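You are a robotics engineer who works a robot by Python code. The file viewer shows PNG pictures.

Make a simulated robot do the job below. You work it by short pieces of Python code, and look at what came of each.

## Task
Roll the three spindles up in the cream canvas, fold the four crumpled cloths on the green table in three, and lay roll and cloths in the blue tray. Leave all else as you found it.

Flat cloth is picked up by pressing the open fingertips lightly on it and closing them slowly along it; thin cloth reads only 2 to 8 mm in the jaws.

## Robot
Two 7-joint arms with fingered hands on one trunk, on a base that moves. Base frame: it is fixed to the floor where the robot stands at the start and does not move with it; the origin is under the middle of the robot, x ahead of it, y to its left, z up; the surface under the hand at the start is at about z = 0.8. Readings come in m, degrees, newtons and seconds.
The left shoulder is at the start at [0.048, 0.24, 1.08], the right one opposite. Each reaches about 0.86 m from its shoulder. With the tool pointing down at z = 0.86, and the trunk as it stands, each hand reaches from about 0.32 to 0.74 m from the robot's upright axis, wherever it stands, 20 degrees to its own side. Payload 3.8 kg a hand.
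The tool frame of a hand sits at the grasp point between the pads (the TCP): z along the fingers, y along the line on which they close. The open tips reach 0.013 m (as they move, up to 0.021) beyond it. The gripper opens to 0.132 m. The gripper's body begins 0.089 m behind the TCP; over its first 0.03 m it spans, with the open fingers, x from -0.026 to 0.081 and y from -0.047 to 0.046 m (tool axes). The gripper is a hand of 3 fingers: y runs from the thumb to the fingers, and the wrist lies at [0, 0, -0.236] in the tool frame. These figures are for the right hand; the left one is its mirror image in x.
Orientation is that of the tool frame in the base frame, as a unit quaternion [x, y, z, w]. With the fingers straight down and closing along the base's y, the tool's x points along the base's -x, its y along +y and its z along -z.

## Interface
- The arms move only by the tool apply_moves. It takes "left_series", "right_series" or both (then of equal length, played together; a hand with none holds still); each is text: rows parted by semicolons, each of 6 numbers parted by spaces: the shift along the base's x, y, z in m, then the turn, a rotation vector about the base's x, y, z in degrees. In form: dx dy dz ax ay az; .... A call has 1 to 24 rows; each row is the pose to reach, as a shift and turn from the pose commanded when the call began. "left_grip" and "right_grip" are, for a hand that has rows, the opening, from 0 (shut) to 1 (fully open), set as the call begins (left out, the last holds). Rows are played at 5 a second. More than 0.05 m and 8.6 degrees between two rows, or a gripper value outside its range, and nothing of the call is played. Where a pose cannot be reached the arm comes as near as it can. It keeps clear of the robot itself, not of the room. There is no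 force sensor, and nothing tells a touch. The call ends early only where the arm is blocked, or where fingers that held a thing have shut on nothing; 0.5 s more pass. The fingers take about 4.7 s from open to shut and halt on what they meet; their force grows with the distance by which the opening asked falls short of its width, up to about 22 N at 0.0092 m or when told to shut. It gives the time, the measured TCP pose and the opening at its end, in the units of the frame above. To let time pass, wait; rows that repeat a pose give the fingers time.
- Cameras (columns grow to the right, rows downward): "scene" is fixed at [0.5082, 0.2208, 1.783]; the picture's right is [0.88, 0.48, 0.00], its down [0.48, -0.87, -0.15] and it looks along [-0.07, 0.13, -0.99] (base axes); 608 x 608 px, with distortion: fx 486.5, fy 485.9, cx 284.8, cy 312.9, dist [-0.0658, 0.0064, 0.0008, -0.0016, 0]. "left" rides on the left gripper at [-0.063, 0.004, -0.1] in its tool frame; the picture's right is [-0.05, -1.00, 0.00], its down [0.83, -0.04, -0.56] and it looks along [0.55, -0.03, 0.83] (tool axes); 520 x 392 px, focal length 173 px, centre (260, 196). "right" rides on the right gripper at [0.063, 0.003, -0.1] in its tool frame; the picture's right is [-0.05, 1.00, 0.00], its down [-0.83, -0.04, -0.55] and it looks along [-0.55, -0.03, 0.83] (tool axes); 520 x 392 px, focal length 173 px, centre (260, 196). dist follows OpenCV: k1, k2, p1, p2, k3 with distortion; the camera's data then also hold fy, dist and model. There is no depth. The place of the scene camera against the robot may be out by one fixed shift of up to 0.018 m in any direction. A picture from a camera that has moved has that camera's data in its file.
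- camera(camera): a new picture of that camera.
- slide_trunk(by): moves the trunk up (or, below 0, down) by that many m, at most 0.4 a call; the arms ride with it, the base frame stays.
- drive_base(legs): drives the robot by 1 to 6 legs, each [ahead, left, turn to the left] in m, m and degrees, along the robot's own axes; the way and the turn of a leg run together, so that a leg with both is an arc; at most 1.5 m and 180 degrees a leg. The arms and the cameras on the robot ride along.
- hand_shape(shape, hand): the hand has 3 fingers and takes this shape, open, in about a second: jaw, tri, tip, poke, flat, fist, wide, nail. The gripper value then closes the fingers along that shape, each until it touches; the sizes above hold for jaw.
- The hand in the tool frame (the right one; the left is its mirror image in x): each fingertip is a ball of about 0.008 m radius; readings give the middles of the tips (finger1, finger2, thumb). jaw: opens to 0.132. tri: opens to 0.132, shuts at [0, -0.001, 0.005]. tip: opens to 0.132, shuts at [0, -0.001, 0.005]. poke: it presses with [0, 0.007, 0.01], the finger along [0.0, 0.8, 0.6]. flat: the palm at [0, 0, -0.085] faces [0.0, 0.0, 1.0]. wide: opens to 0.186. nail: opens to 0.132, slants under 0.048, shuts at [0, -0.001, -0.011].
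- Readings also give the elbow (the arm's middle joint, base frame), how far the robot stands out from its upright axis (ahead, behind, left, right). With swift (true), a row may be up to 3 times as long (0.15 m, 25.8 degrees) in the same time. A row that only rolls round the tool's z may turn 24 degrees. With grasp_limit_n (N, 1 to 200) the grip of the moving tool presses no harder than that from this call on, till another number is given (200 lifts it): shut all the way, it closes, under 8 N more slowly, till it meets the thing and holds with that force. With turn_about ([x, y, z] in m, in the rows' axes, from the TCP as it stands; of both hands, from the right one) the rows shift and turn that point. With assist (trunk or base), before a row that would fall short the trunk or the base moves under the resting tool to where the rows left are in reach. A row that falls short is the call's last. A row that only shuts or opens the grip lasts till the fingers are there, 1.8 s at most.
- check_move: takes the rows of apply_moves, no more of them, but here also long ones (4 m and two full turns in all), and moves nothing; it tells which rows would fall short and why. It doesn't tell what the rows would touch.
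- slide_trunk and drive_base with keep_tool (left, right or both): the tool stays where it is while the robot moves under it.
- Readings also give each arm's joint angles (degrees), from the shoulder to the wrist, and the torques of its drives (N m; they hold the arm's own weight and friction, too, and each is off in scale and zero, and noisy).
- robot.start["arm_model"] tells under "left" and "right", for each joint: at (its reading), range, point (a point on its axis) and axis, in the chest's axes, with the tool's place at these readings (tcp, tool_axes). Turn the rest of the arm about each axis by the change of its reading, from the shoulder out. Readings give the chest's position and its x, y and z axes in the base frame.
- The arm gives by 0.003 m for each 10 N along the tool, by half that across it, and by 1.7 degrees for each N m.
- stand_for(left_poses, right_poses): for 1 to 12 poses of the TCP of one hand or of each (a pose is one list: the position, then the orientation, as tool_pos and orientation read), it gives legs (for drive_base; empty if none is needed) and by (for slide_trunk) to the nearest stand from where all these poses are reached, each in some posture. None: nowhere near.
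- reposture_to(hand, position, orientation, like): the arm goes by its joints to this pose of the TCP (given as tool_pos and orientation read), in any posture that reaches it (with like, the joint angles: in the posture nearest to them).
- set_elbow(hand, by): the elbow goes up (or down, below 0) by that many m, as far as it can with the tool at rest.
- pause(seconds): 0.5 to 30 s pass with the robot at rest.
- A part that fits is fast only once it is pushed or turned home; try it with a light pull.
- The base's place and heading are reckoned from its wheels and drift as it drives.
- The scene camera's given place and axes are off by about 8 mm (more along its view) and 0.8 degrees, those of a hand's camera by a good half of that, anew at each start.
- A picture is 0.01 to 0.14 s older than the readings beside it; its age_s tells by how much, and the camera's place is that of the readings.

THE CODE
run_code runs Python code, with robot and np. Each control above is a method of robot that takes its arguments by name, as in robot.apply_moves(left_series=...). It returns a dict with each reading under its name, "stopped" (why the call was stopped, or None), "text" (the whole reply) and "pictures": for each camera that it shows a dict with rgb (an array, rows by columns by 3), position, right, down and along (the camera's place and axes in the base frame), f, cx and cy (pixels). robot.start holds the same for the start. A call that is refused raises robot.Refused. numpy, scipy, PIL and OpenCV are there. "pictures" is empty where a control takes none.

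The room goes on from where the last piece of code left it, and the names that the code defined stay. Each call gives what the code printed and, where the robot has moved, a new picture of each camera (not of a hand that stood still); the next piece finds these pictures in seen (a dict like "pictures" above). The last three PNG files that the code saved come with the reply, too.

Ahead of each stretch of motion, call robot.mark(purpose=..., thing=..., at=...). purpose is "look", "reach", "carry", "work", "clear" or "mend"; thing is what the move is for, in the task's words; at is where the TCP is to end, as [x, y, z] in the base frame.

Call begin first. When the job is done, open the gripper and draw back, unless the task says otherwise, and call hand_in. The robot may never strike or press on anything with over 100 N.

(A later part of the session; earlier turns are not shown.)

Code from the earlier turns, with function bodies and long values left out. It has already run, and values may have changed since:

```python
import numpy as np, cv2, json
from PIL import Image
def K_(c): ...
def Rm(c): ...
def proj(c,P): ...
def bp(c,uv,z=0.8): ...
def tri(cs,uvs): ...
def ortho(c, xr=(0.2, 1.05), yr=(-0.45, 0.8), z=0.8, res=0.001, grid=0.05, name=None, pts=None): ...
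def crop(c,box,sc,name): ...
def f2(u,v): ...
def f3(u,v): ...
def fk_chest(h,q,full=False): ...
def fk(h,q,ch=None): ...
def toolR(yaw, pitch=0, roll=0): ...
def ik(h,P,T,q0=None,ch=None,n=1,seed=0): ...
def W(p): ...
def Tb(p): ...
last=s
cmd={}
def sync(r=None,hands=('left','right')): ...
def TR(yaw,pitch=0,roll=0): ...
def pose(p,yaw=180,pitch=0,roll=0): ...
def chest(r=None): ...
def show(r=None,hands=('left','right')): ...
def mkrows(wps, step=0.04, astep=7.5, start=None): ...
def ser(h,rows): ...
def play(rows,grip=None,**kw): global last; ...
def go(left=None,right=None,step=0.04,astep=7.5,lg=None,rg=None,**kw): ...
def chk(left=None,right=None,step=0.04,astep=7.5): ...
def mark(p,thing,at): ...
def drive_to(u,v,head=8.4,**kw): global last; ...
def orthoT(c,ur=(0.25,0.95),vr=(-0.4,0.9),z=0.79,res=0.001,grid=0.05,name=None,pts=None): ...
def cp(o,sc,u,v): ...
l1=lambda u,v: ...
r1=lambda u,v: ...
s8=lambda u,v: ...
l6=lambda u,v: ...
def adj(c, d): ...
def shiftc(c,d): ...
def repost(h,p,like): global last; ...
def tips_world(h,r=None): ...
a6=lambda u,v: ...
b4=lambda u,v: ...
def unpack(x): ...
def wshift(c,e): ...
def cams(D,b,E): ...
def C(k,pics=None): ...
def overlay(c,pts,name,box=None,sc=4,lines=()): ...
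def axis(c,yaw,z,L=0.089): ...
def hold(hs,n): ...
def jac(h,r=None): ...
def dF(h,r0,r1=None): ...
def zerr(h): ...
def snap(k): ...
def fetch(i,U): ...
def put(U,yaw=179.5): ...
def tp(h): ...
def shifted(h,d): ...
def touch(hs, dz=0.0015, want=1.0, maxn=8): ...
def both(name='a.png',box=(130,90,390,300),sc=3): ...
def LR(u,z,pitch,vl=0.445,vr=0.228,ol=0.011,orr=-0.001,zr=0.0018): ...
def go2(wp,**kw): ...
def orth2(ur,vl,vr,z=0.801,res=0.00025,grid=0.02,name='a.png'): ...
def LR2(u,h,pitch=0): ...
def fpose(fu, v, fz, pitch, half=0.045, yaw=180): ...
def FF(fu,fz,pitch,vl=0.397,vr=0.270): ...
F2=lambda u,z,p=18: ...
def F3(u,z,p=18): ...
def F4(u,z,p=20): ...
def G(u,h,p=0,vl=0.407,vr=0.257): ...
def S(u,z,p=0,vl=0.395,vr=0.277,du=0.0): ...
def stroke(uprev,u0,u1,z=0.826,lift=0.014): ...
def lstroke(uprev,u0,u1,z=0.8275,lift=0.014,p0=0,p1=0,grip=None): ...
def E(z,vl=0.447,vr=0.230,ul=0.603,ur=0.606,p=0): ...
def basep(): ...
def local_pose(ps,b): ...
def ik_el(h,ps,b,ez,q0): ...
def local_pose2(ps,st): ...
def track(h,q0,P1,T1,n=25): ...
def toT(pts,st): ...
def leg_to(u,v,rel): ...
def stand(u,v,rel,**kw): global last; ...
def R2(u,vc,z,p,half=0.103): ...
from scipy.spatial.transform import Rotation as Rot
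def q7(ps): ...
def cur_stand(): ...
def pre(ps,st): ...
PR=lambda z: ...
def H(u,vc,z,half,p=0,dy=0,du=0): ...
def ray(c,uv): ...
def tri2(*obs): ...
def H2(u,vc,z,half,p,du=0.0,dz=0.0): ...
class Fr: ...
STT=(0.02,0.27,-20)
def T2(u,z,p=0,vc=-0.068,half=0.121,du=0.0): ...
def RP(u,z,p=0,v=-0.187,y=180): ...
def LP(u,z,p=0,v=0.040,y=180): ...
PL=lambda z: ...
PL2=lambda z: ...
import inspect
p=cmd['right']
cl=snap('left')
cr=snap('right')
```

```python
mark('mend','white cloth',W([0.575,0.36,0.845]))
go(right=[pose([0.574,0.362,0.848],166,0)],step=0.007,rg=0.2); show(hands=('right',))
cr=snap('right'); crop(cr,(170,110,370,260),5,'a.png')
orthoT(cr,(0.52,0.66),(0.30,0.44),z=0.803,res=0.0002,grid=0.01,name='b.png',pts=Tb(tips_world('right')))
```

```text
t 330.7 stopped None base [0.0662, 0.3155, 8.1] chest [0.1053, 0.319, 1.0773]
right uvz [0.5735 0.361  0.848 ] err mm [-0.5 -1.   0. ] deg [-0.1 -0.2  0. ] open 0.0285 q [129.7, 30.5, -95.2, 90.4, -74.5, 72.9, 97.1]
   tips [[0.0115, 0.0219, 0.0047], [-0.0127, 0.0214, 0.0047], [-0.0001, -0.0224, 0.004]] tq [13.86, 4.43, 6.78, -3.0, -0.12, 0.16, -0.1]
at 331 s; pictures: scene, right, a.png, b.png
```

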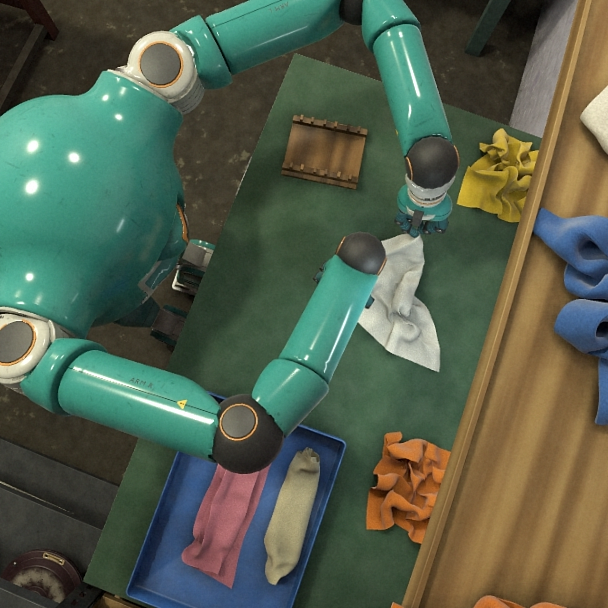

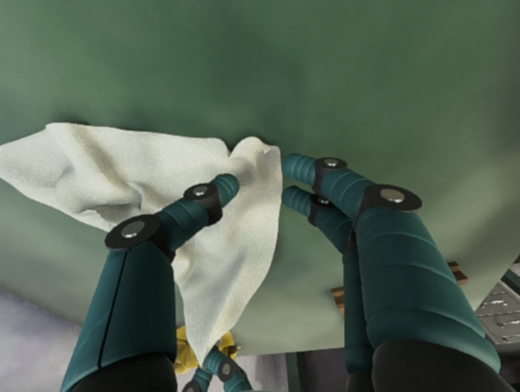

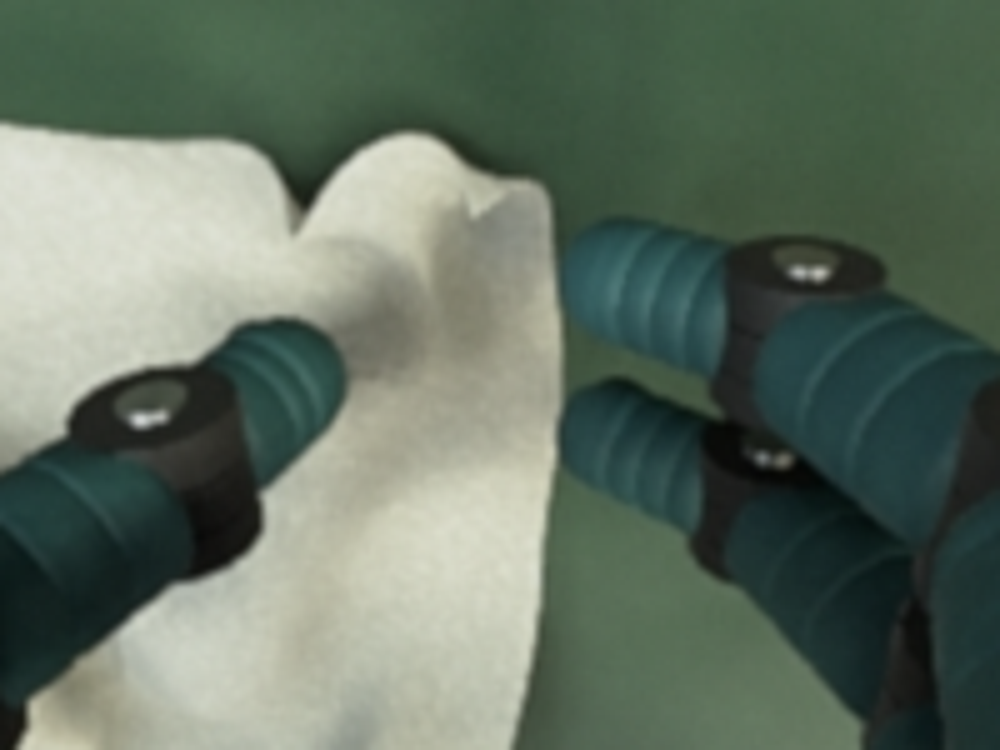

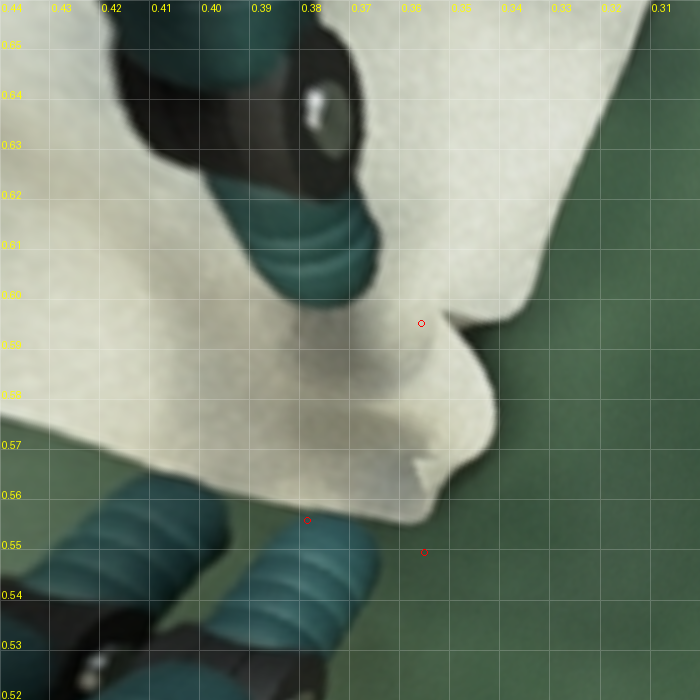

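```python
mark('mend','white cloth',W([0.590,0.368,0.8135]))
P=pose([0.590,0.368,0.8135],168,0)
play({'right':[pose([0.582,0.365,0.84],167,0),pose([0.589,0.368,0.832],168,0),pose([0.590,0.368,0.824],168,0),pose([0.590,0.368,0.818],168,0),P]},{'right':0.24}); print(zerr('right')); show(hands=('right',))
cr=snap('right')
orthoT(cr,(0.52,0.66),(0.30,0.44),z=0.803,res=0.0002,grid=0.01,name='b.png',pts=Tb(tips_world('right')))
```

```text
2.4999999999999467
t 331.9 stopped None base [0.0662, 0.3155, 8.1] chest [0.1048, 0.3187, 1.0774]
right uvz [0.589  0.3668 0.816 ] err mm [-1.  -1.2  2.5] deg [-0.1 -0.1  0.1] open 0.0326 q [126.3, 27.5, -96.4, 85.0, -76.5, 71.4, 92.3]
   tips [[0.012, 0.0229, 0.0049], [-0.0122, 0.0241, 0.0045], [-0.0003, -0.025, 0.0039]] tq [11.87, 3.68, 5.19, -2.79, -0.34, -0.25, -0.12]
at 332 s; pictures: scene, right, b.png
```

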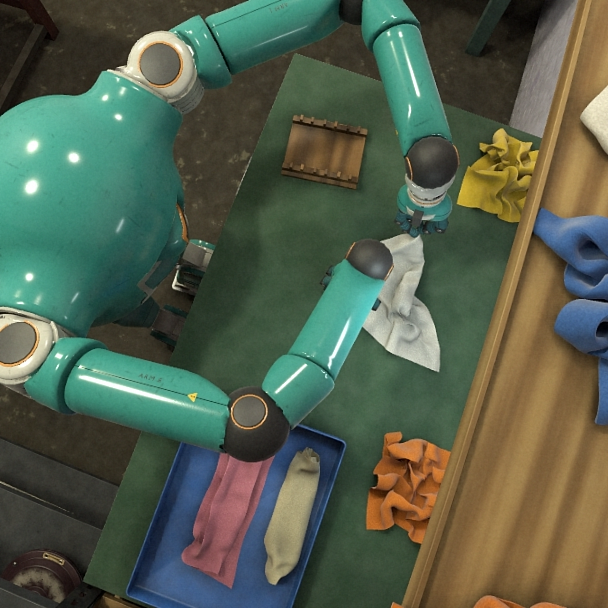

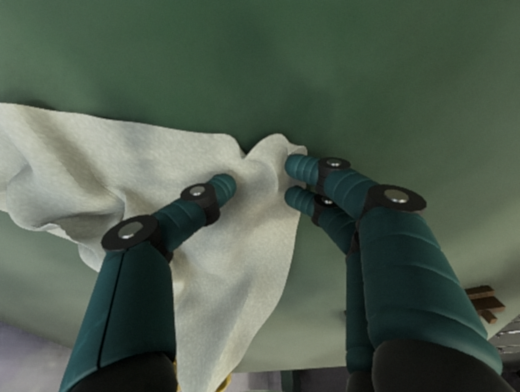

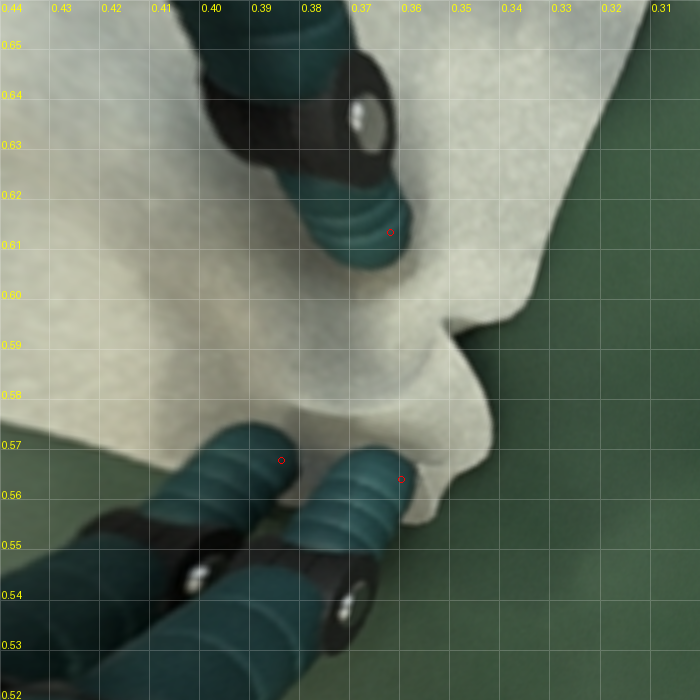

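```python
p=cmd['right']
play({'right':[p]*8},{'right':0.0}); show(hands=('right',))
cr=snap('right'); crop(cr,(170,110,370,260),5,'a.png')
```

```text
t 335.9 stopped None base [0.0662, 0.3155, 8.1] chest [0.1047, 0.3188, 1.0773]
right uvz [0.5883 0.368  0.8163] err mm [-1.7  0.   2.8] deg [0.  0.  0.1] open 0.0 q [126.4, 27.5, -96.3, 85.1, -76.5, 71.4, 92.5]
   tips [[0.012, 0.0055, 0.0058], [-0.0122, 0.0076, 0.0053], [0.0002, -0.0035, 0.004]] tq [12.9, 4.68, 4.33, -2.7, -0.61, 0.14, -0.1]
at 336 s; pictures: scene, right, a.png
```

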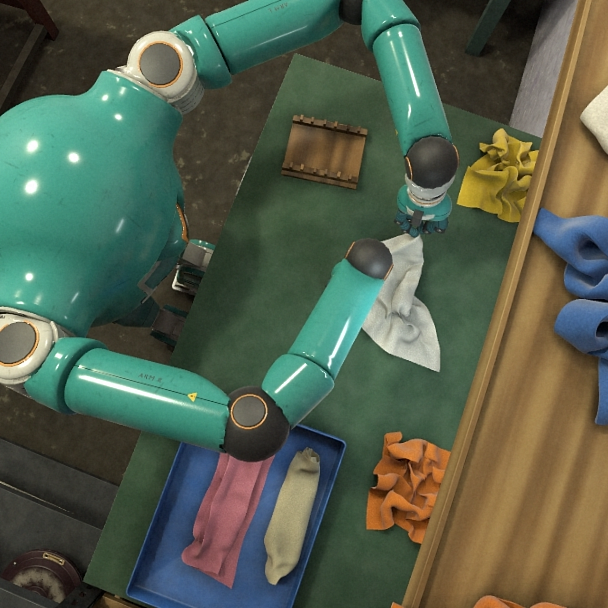

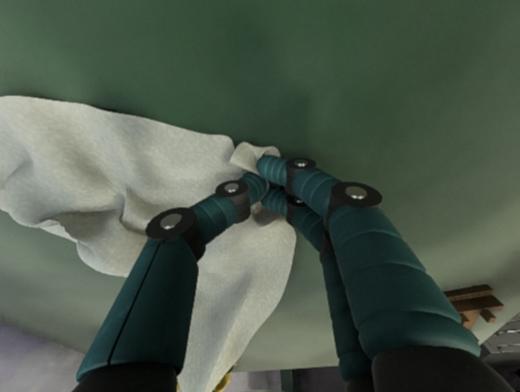

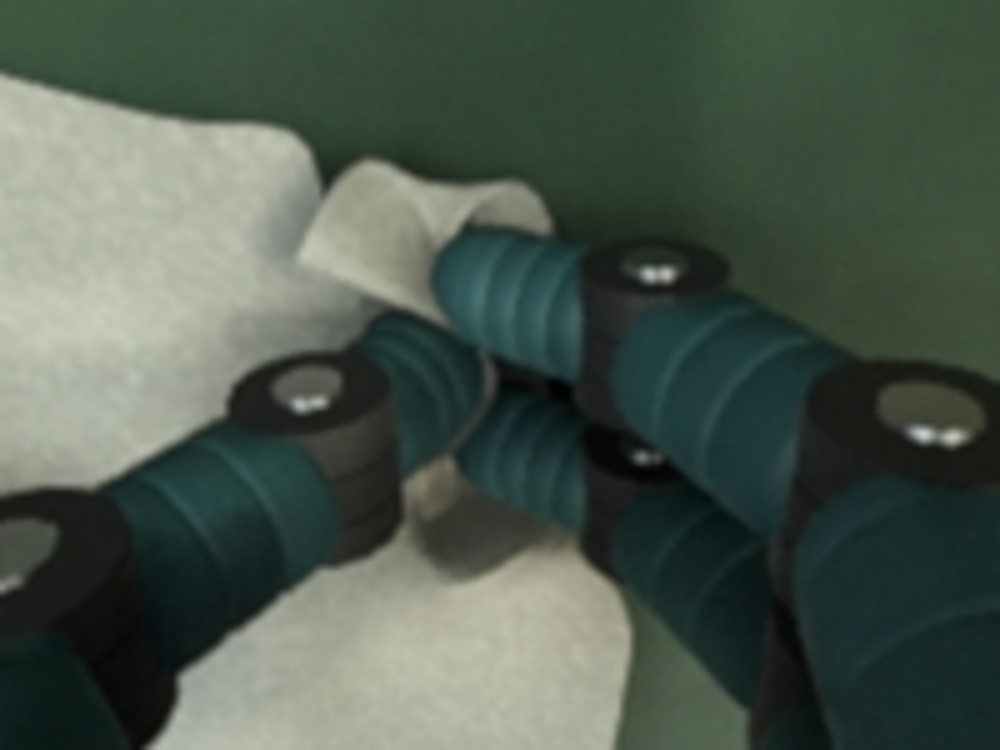

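```python
mark('carry','white cloth',W([0.63,0.30,0.90]))
go2([(pose([0.672,0.52,0.895],178,12),pose([0.592,0.366,0.835],169,1)),H(0.635,0.42,0.90,0.108,10)],step=0.02); show()
cr=snap('right'); crop(cr,(130,90,390,392),3,'a.png')
```

```text
t 337.5 stopped None base [0.0662, 0.3155, 8.1] chest [0.1051, 0.3185, 1.0779]
left uvz [0.6343 0.5272 0.9003] err mm [-0.7 -0.8  0.3] deg [-0.2 -0.2 -0. ] open 0.0 q [107.5, 77.9, -71.3, 111.8, -89.6, 83.9, 59.8]
   tips [[-0.012, 0.0058, 0.0049], [0.0121, 0.0052, 0.0057], [-0.0001, -0.0051, 0.0042]] tq [12.21, 3.71, 6.33, -0.4, -0.13, 0.0, 0.06]
right uvz [0.6343 0.3108 0.902 ] err mm [-0.7 -1.2  0.5] deg [0.2 0.1 0.2] open 0.0 q [133.5, 40.0, -95.2, 93.2, -79.7, 73.6, 79.0]
   tips [[0.0122, 0.0047, 0.0059], [-0.0114, 0.0059, 0.0051], [0.0002, -0.0035, 0.004]] tq [14.5, 3.85, 6.37, -3.72, -0.37, 0.1, -0.07]
at 338 s; pictures: scene, right, left, a.png
```

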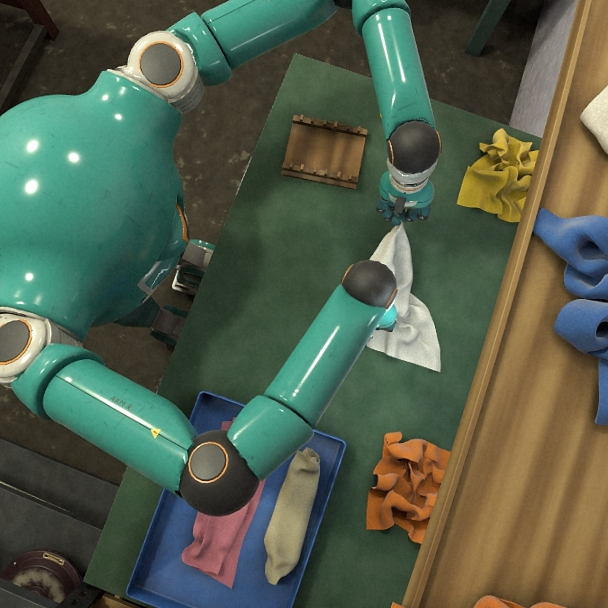

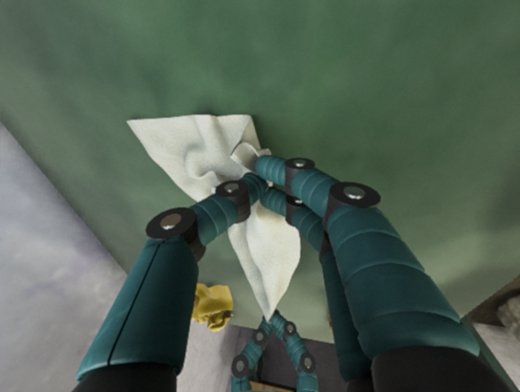

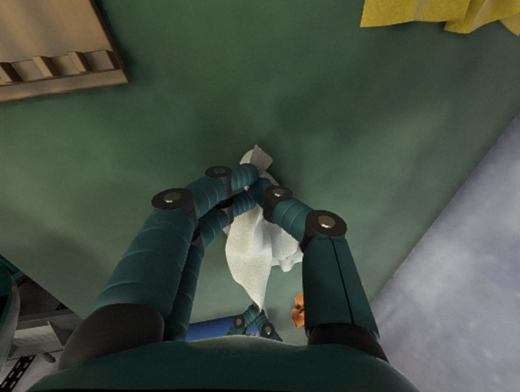

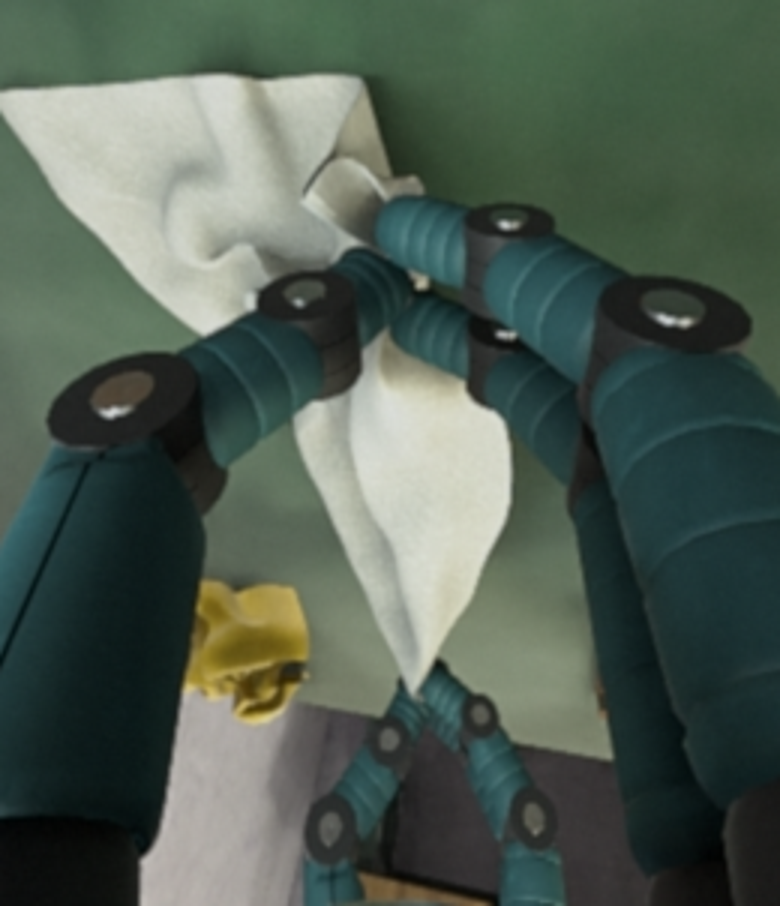

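```python
print(STT, cur_stand())
def eul(ps):
    P,T=ps; return np.round(Tb(P),3), np.round(Rot.from_euler('z',-8.4,degrees=True).apply(T[:,2]),2), np.round(Rot.from_euler('z',-8.4,degrees=True).apply(T[:,1]),2)
tg=T2(0.56,1.135,30,-0.07,0.118)
pl,pr=pre(tg[0],STT),pre(tg[1],STT)
print(eul(pl)); print(eul(pr))
mid=(pose([0.60,0.47,1.0],186,18),pose([0.635,0.245,1.0],186,18))
r=chk(left=[mid[0],pl],right=[mid[1],pr])
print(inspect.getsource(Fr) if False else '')
```

```text
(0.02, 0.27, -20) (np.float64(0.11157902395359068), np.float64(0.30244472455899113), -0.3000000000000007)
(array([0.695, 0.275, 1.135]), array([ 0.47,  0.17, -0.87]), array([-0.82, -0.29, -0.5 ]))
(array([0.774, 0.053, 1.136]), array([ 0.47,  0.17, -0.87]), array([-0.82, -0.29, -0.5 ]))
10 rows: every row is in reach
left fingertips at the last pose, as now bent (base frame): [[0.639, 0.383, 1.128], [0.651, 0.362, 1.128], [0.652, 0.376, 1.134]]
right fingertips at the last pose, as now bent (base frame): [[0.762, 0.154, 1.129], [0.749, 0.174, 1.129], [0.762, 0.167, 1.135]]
at 338 s; pictures: scene
```

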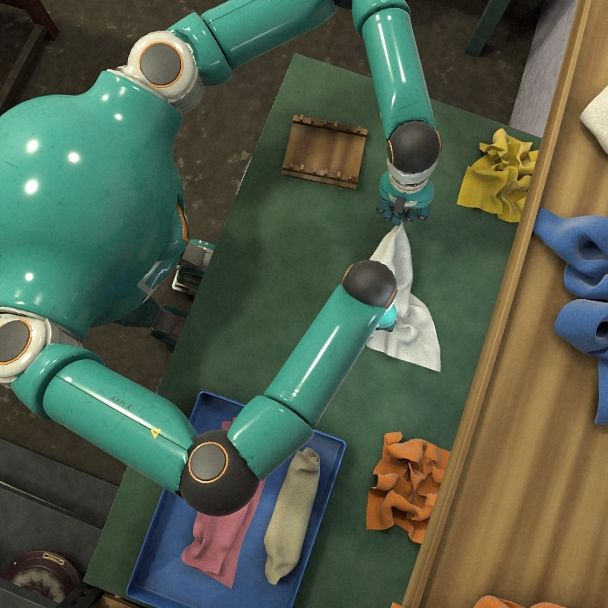

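```python
def HR(u,vc,z,half,p,ang,dz=0.0):
    a=np.radians(ang); d=np.array([-np.sin(a),np.cos(a)])*half
    return (pose([u+d[0],vc+d[1],z],180+ang,p),pose([u-d[0],vc-d[1],z+0.0015+dz],180+ang,p))
wp=[HR(0.625,0.38,1.0,0.114,18,2),HR(0.61,0.33,1.09,0.117,27,6),HR(0.605,0.29,1.14,0.118,30,8)]
chk(left=[w[0] for w in wp],right=[w[1] for w in wp])
mark('carry','white cloth',wp[-1][1][0])
go2(wp,step=0.03); show()
both('a.png',(130,90,390,392),3)
```

```text
7 rows: every row is in reach
left fingertips at the last pose, as now bent (base frame): [[0.517, 0.498, 1.133], [0.524, 0.475, 1.133], [0.528, 0.489, 1.139]]
right fingertips at the last pose, as now bent (base frame): [[0.591, 0.249, 1.135], [0.583, 0.272, 1.133], [0.594, 0.263, 1.14]]
t 340.1 stopped None base [0.0662, 0.3155, 8.1] chest [0.1051, 0.3188, 1.0773]
left uvz [0.5874 0.4046 1.141 ] err mm [-1.2 -2.2  1. ] deg [-0.1 -0.1  0.2] open 0.0 q [140.2, 65.3, -64.7, 113.1, -82.8, 101.8, 88.6]
   tips [[-0.0116, 0.0054, 0.0059], [0.0121, 0.0052, 0.0057], [-0.0001, -0.0051, 0.0042]] tq [11.49, 2.64, 4.74, -2.52, -0.55, 0.58, 0.1]
right uvz [0.6206 0.1724 1.142 ] err mm [-0.8 -0.8  0.5] deg [ 0.1 -0.  -0. ] open 0.0 q [151.5, 69.0, -84.0, 108.1, -79.6, 89.8, 63.2]
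   tips [[0.0122, 0.0047, 0.0059], [-0.012, 0.0065, 0.0054], [0.0002, -0.0035, 0.004]] tq [10.21, 0.58, 4.98, -5.47, -0.83, 0.83, -0.06]
at 340 s; pictures: scene, right, left, a.png
```

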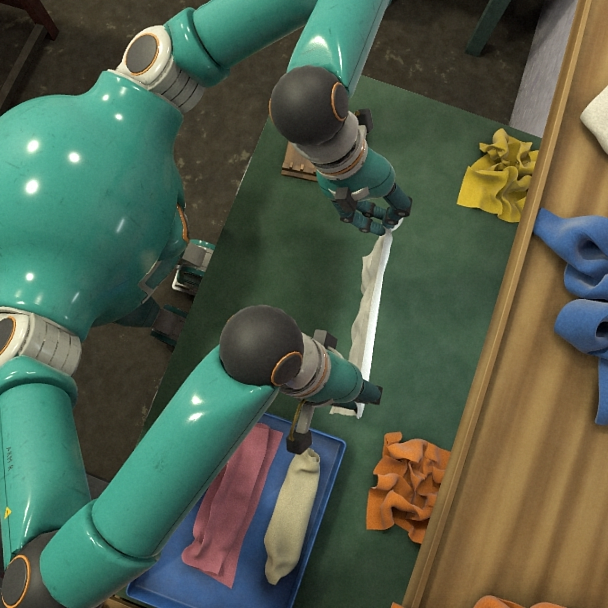

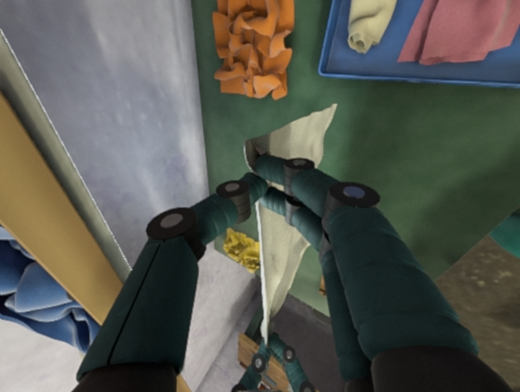

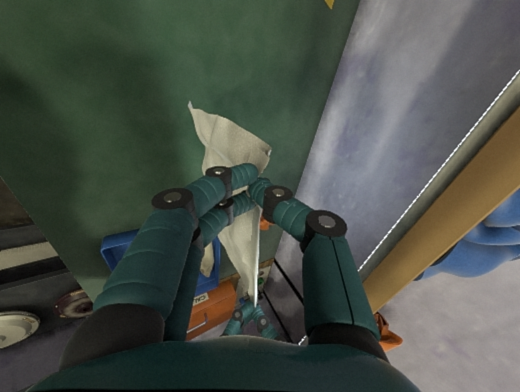

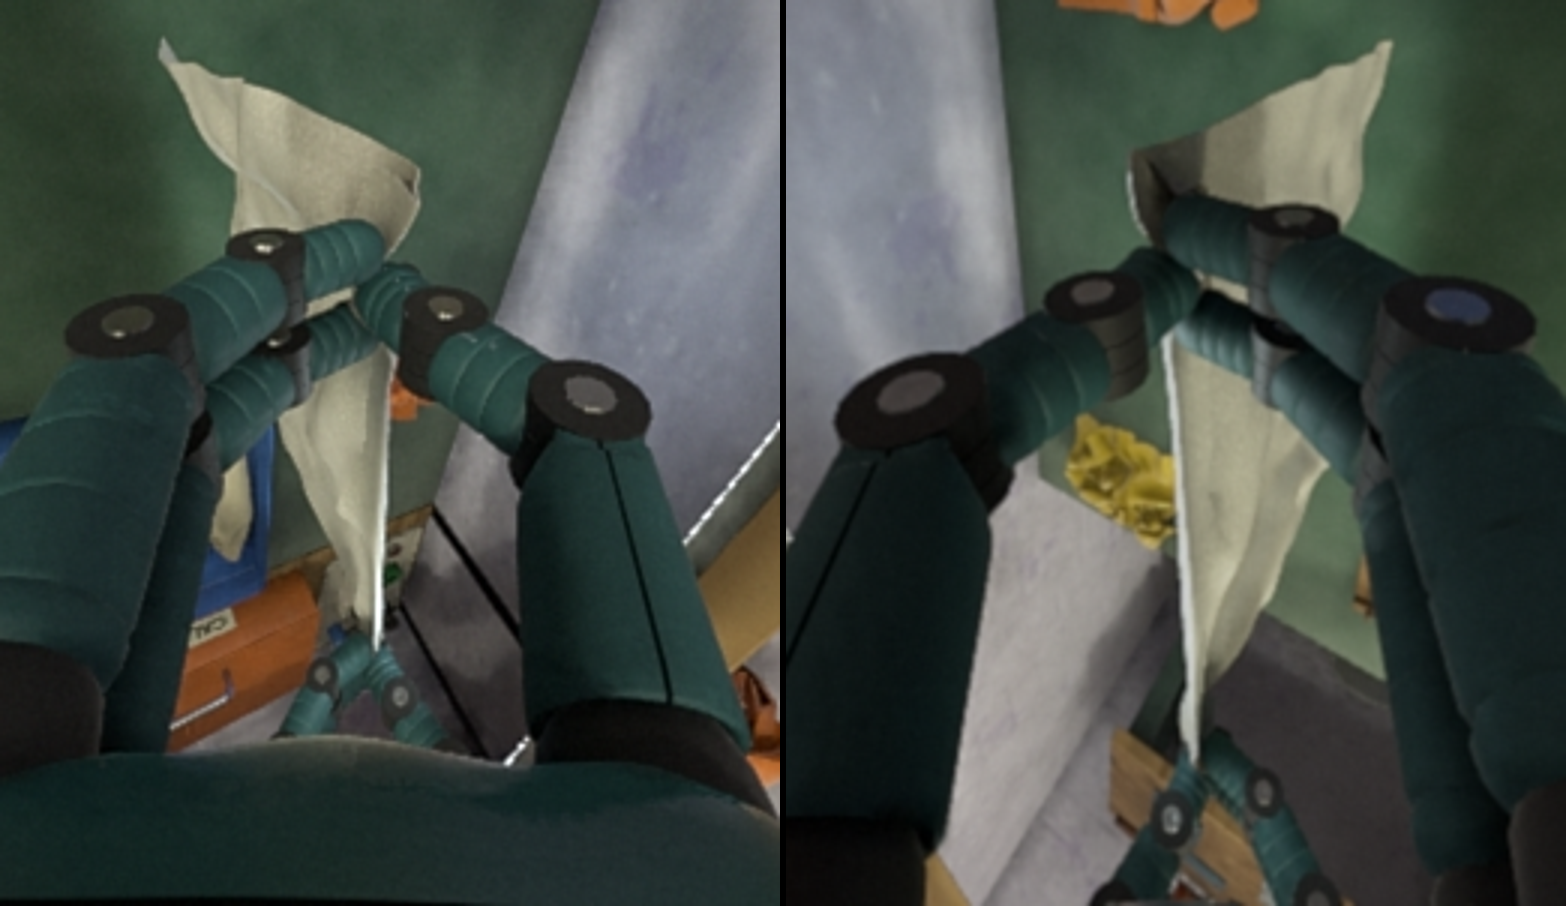

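```python
cr=snap('right'); cl=snap('left'); cs=snap('scene')
crop(cl,(170,90,290,330),4,'a.png'); crop(cr,(230,90,350,350),4,'b.png'); crop(cs,(310,210,420,430),4,'c.png')
```

```text
at 342 s; pictures: a.png, b.png, c.png
```

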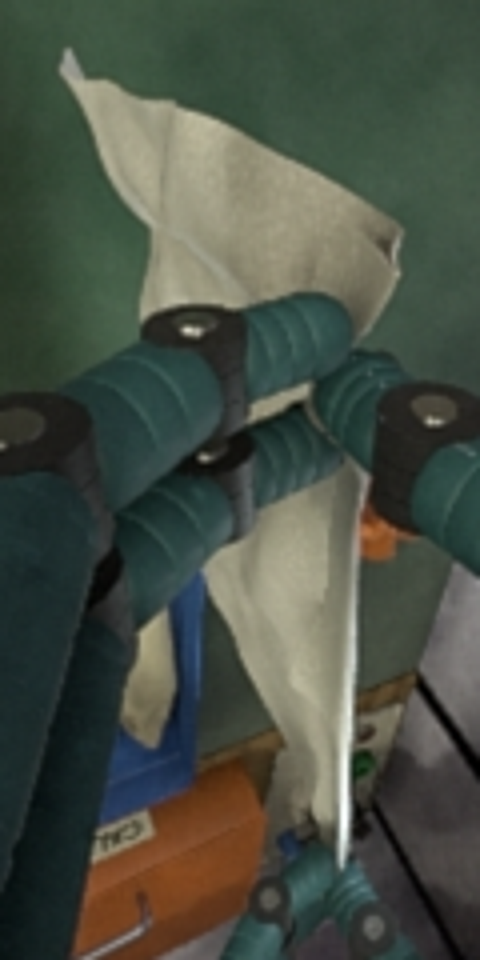

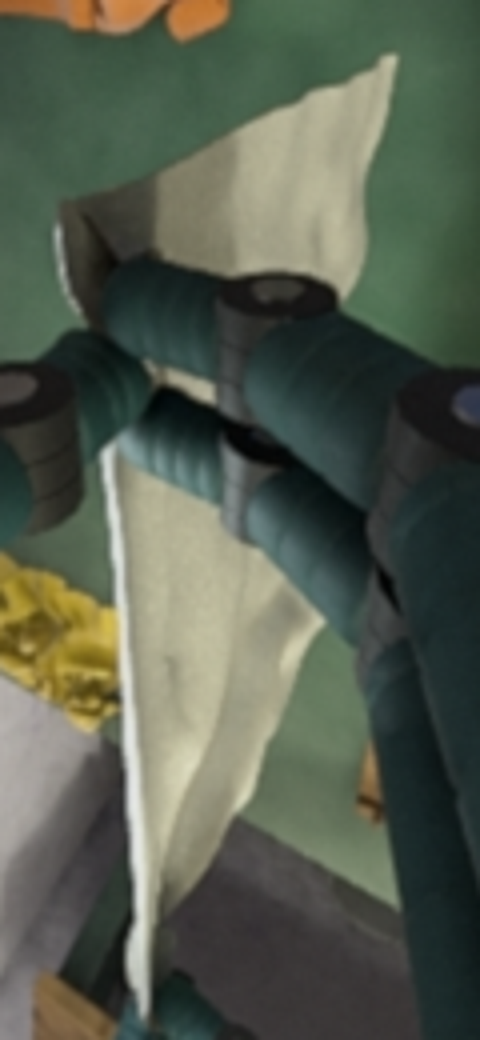

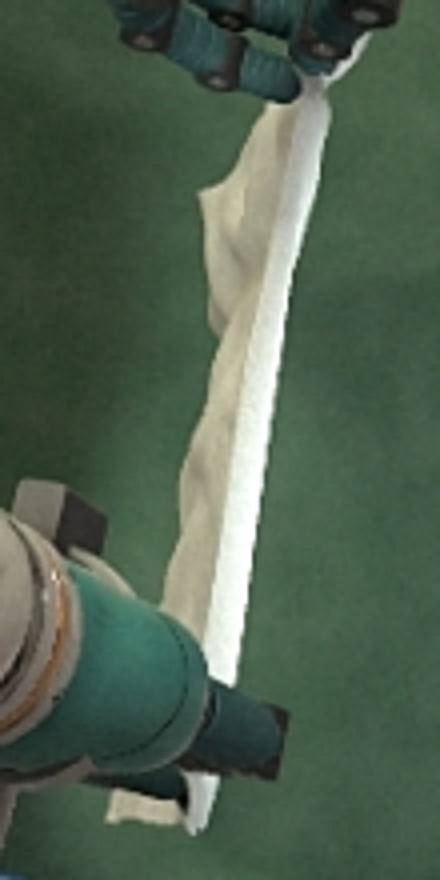

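```python
print('BL',tri2((cl,(170+67/4,90+50/4)),(cs,(310+198/4,210+192/4))), tri2((cl,(170+67/4,90+50/4)),(cr,(230+322/4,90+625/4))))
print('BR',tri2((cr,(230+396/4,90+55/4)),(cs,(310+107/4,210+822/4))))
orthoT(cs,(0.36,0.72),(-0.33,0.13),z=0.812,res=0.0005,grid=0.02,name='a.png')
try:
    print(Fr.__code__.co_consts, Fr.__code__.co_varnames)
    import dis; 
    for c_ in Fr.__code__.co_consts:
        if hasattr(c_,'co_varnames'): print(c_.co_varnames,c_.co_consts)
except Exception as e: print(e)
```

```text
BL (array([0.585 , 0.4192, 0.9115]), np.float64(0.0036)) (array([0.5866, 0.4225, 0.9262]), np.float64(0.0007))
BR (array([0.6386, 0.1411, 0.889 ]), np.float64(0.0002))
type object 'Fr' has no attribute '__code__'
at 342 s; pictures: a.png
```

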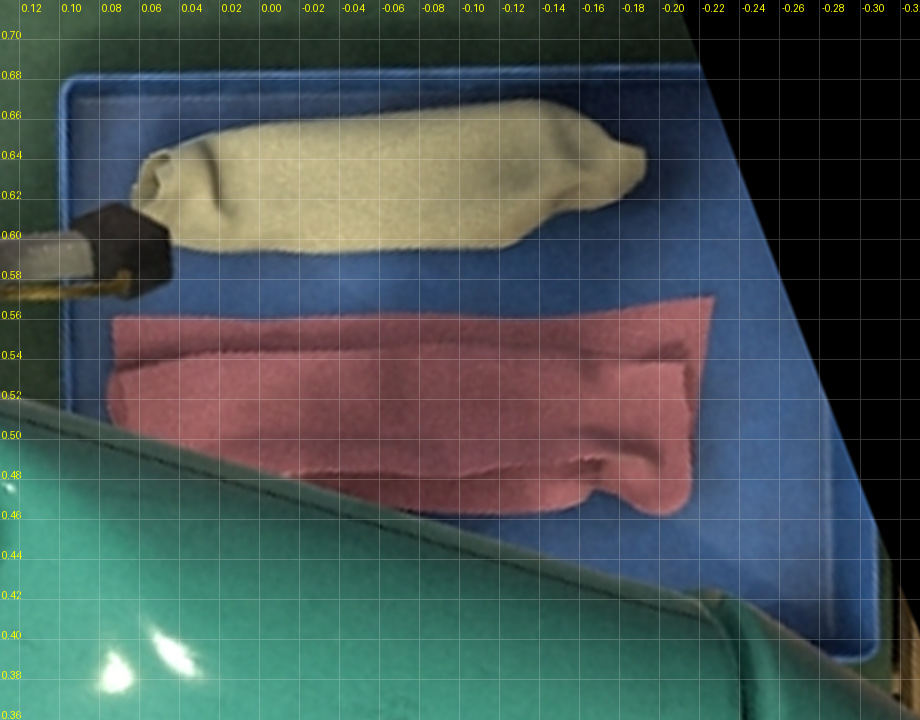

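```python
def avg(k,n=4):
    cs_=[snap(k) for _ in range(n)]; c=dict(cs_[-1]); c['rgb']=np.mean([x['rgb'] for x in cs_],0).astype(np.uint8); return c
cl=avg('left'); cr=avg('right'); cs=avg('scene')
def cropc(c,box,sc,name,lo=40,hi=220):
    I=Image.fromarray(np.clip((c['rgb'].astype(float)-lo)*255/(hi-lo),0,255).astype(np.uint8)).crop(box); I.resize((I.size[0]*sc,I.size[1]*sc),Image.LANCZOS).save(name)
cropc(cl,(175,92,280,180),10,'a.png',50,190); cropc(cr,(250,225,330,350),8,'b.png',60,200); cropc(cs,(345,220,405,320),10,'c.png',80,250)
```

```text
at 342 s; pictures: a.png, b.png, c.png
```

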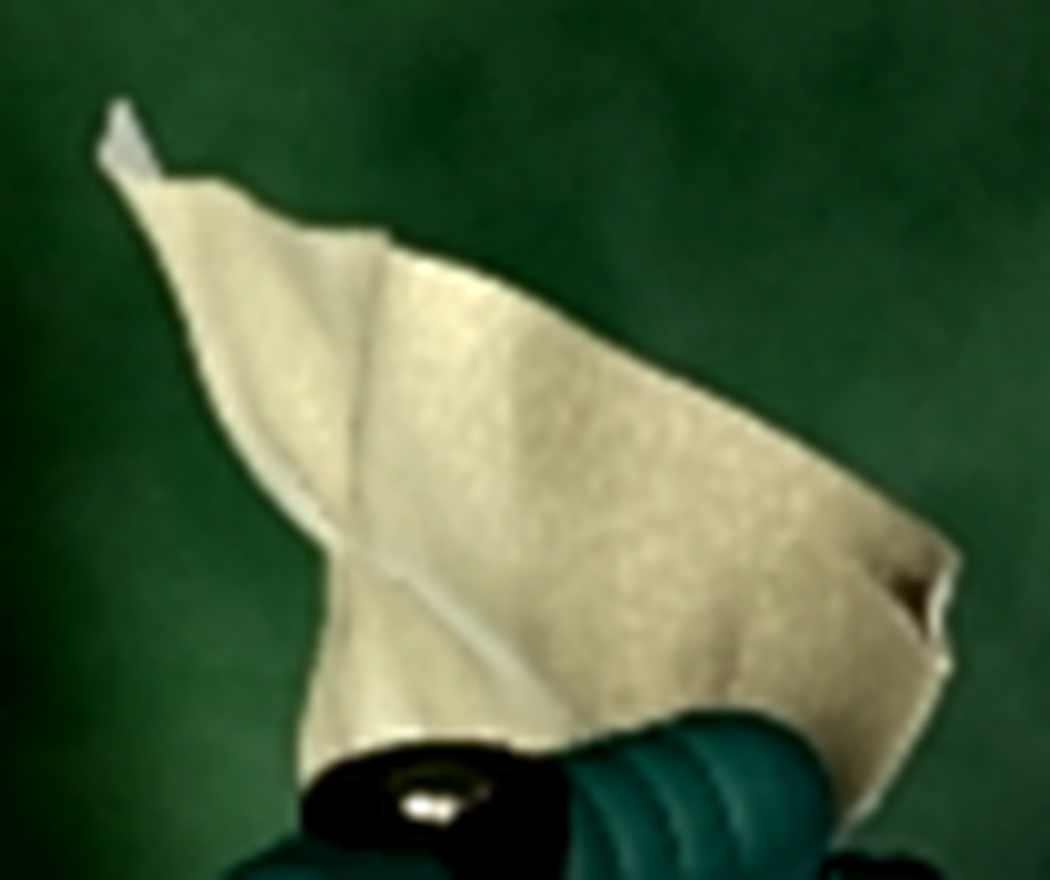

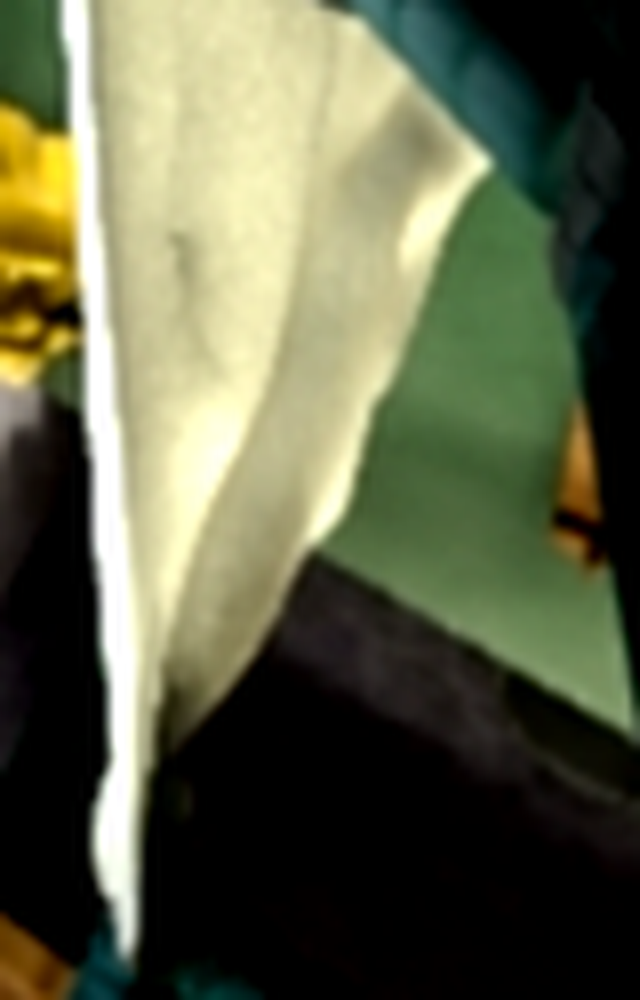

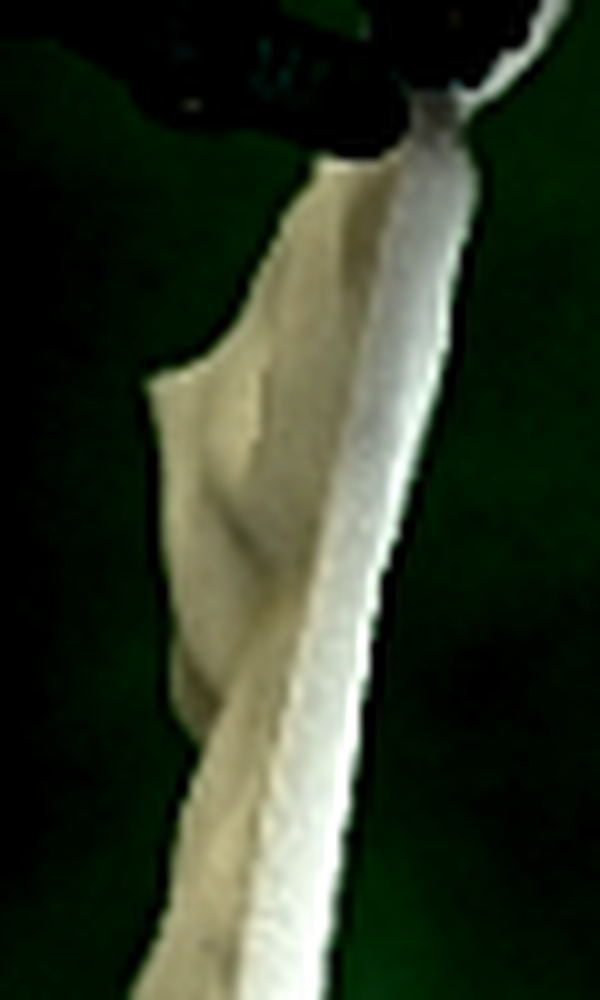

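```python
print(np.round(Tb(last['right_elbow']),3) if 'right_elbow' in last else [k for k in last.keys()])
mark('carry','white cloth',T2(0.57,1.13,30,-0.07,0.118)[1][0])
r=stand(*STT); show(); print(cur_stand(), r['stopped'])
```

```text
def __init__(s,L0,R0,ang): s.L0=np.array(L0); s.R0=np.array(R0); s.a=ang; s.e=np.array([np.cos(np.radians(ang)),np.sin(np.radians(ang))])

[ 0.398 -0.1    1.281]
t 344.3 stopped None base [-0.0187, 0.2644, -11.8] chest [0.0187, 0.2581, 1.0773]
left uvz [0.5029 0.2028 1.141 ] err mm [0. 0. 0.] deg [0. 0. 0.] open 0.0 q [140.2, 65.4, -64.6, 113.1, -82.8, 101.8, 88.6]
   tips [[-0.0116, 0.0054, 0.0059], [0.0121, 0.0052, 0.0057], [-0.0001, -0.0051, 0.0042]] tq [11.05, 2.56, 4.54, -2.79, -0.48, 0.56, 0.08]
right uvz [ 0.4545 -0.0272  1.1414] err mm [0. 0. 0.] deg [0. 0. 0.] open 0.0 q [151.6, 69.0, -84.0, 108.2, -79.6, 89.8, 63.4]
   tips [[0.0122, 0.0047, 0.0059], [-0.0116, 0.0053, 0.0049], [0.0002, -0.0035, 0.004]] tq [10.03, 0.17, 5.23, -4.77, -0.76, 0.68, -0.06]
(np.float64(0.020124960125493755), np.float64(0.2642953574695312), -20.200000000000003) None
at 344 s; pictures: scene, right, left
```

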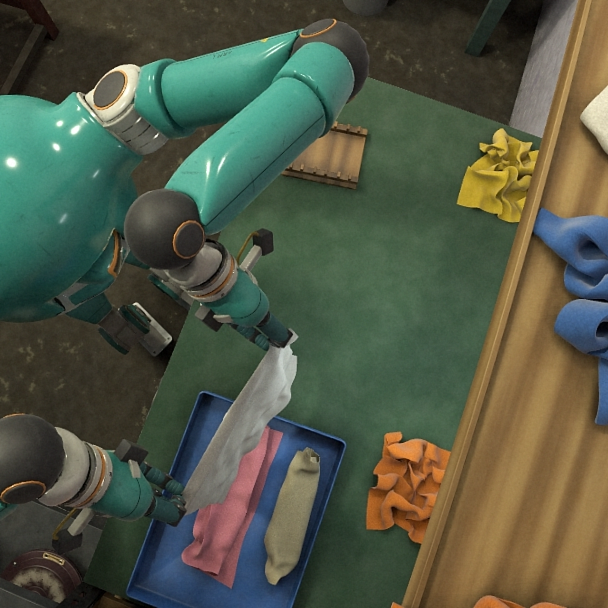

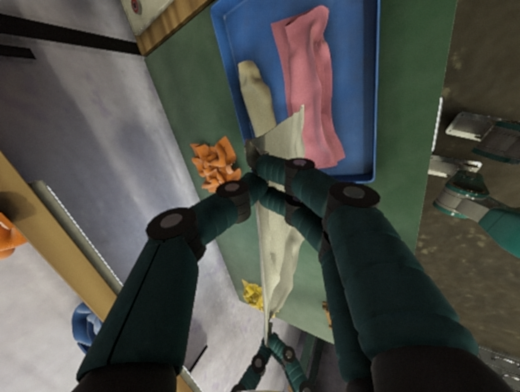

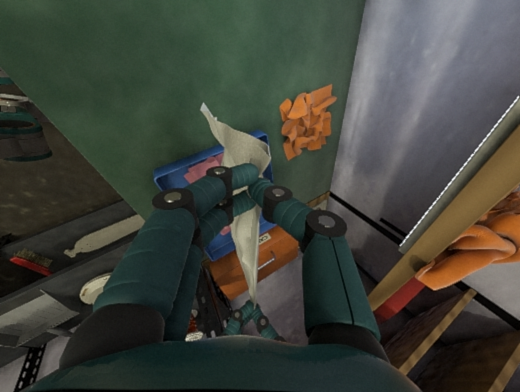

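```python
cl=snap('left'); cr=snap('right'); cs=snap('scene')
cropc(cs,(170,330,320,530),5,'a.png',60,230); cropc(cl,(175,92,280,180),8,'b.png',50,190)
```

```text
at 348 s; pictures: a.png, b.png
```

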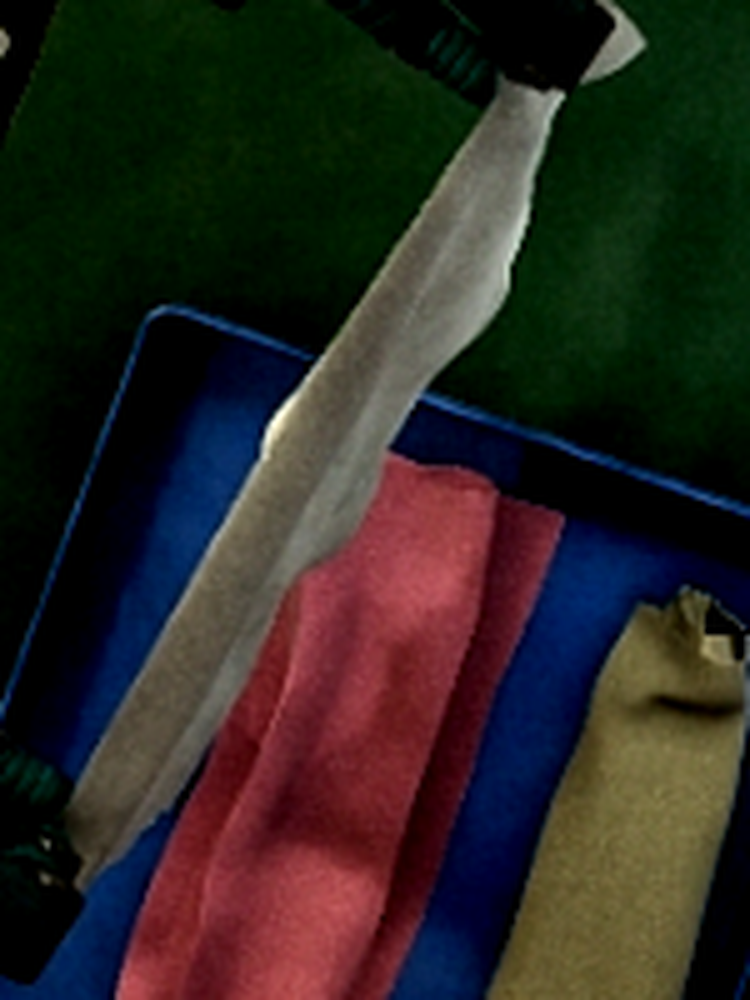

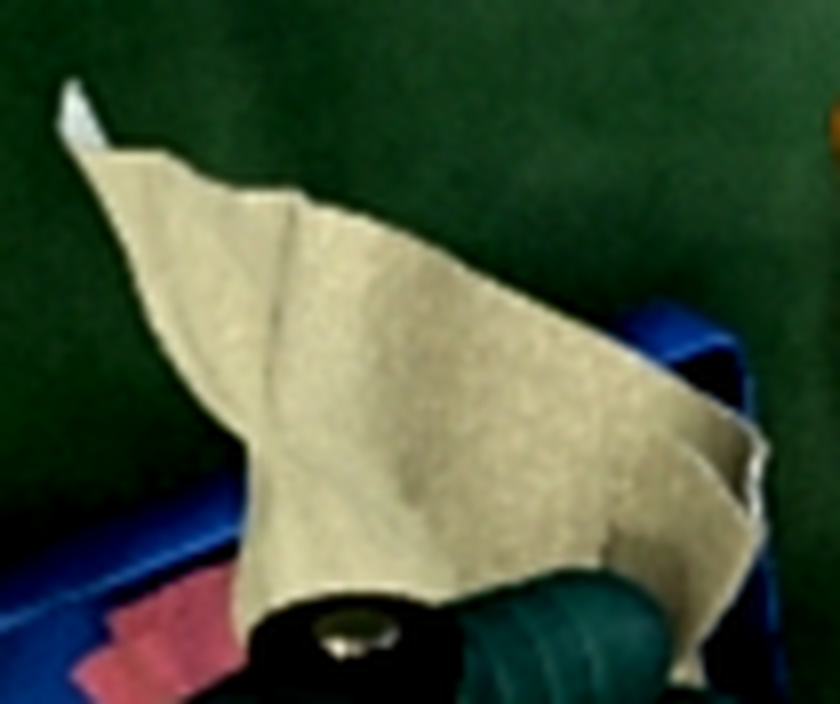

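```python
FW=Fr([0.566,-0.069+0.118],[0.566,-0.069-0.118],0)
Z0=0.819
def F_(x,h,p,**k): return FW(x,h,p,z0=Z0,**k)
wp=[HR(0.545,0.0,1.135,0.118,29,-6),F_(0.022,0.295,27),F_(0.028,0.265,25),F_(0.018,0.238,23),F_(-0.012,0.222,21),F_(-0.043,0.203,19),F_(-0.077,0.178,17),F_(-0.112,0.146,14)]
chk(left=[w[0] for w in wp],right=[w[1] for w in wp])
mark('carry','white cloth',wp[2][1][0])
go2(wp[:3],step=0.025)
mark('work','white cloth',wp[-1][1][0])
go2(wp[3:],step=0.016); show()
cl=snap('left'); cr=snap('right'); cs=snap('scene')
orthoT(cs,(0.36,0.72),(-0.33,0.13),z=0.815,res=0.0005,grid=0.02,name='a.png')
```

```text
11 rows: every row is in reach
left fingertips at the last pose, as now bent (base frame): [[0.437, 0.127, 0.958], [0.441, 0.103, 0.958], [0.448, 0.116, 0.962]]
right fingertips at the last pose, as now bent (base frame): [[0.475, -0.131, 0.96], [0.471, -0.107, 0.96], [0.482, -0.118, 0.964]]
t 353.2 stopped None base [-0.019, 0.2643, -11.8] chest [0.0193, 0.258, 1.0761]
left uvz [0.4531 0.0485 0.965 ] err mm [-0.9 -0.5  0. ] deg [-0.  -0.  -0.1] open 0.0 q [131.9, 32.7, -77.8, 92.7, -85.8, 94.3, 108.6]
   tips [[-0.0122, 0.0052, 0.0054], [0.0121, 0.0052, 0.0057], [-0.0001, -0.0051, 0.0042]] tq [15.48, 6.29, 5.78, -1.25, 0.24, 1.04, 0.04]
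right uvz [ 0.4535 -0.1857  0.9662] err mm [-0.5  1.3 -0.3] deg [-0.1 -0.   0. ] open 0.0 q [127.5, 83.6, -89.8, 100.6, -77.5, 76.7, 23.7]
   tips [[0.0122, 0.0047, 0.0059], [-0.0116, 0.0053, 0.0049], [0.0002, -0.0035, 0.004]] tq [10.79, 2.43, 6.79, -4.39, -0.92, 0.37, -0.17]
at 353 s; pictures: scene, right, left, a.png
```

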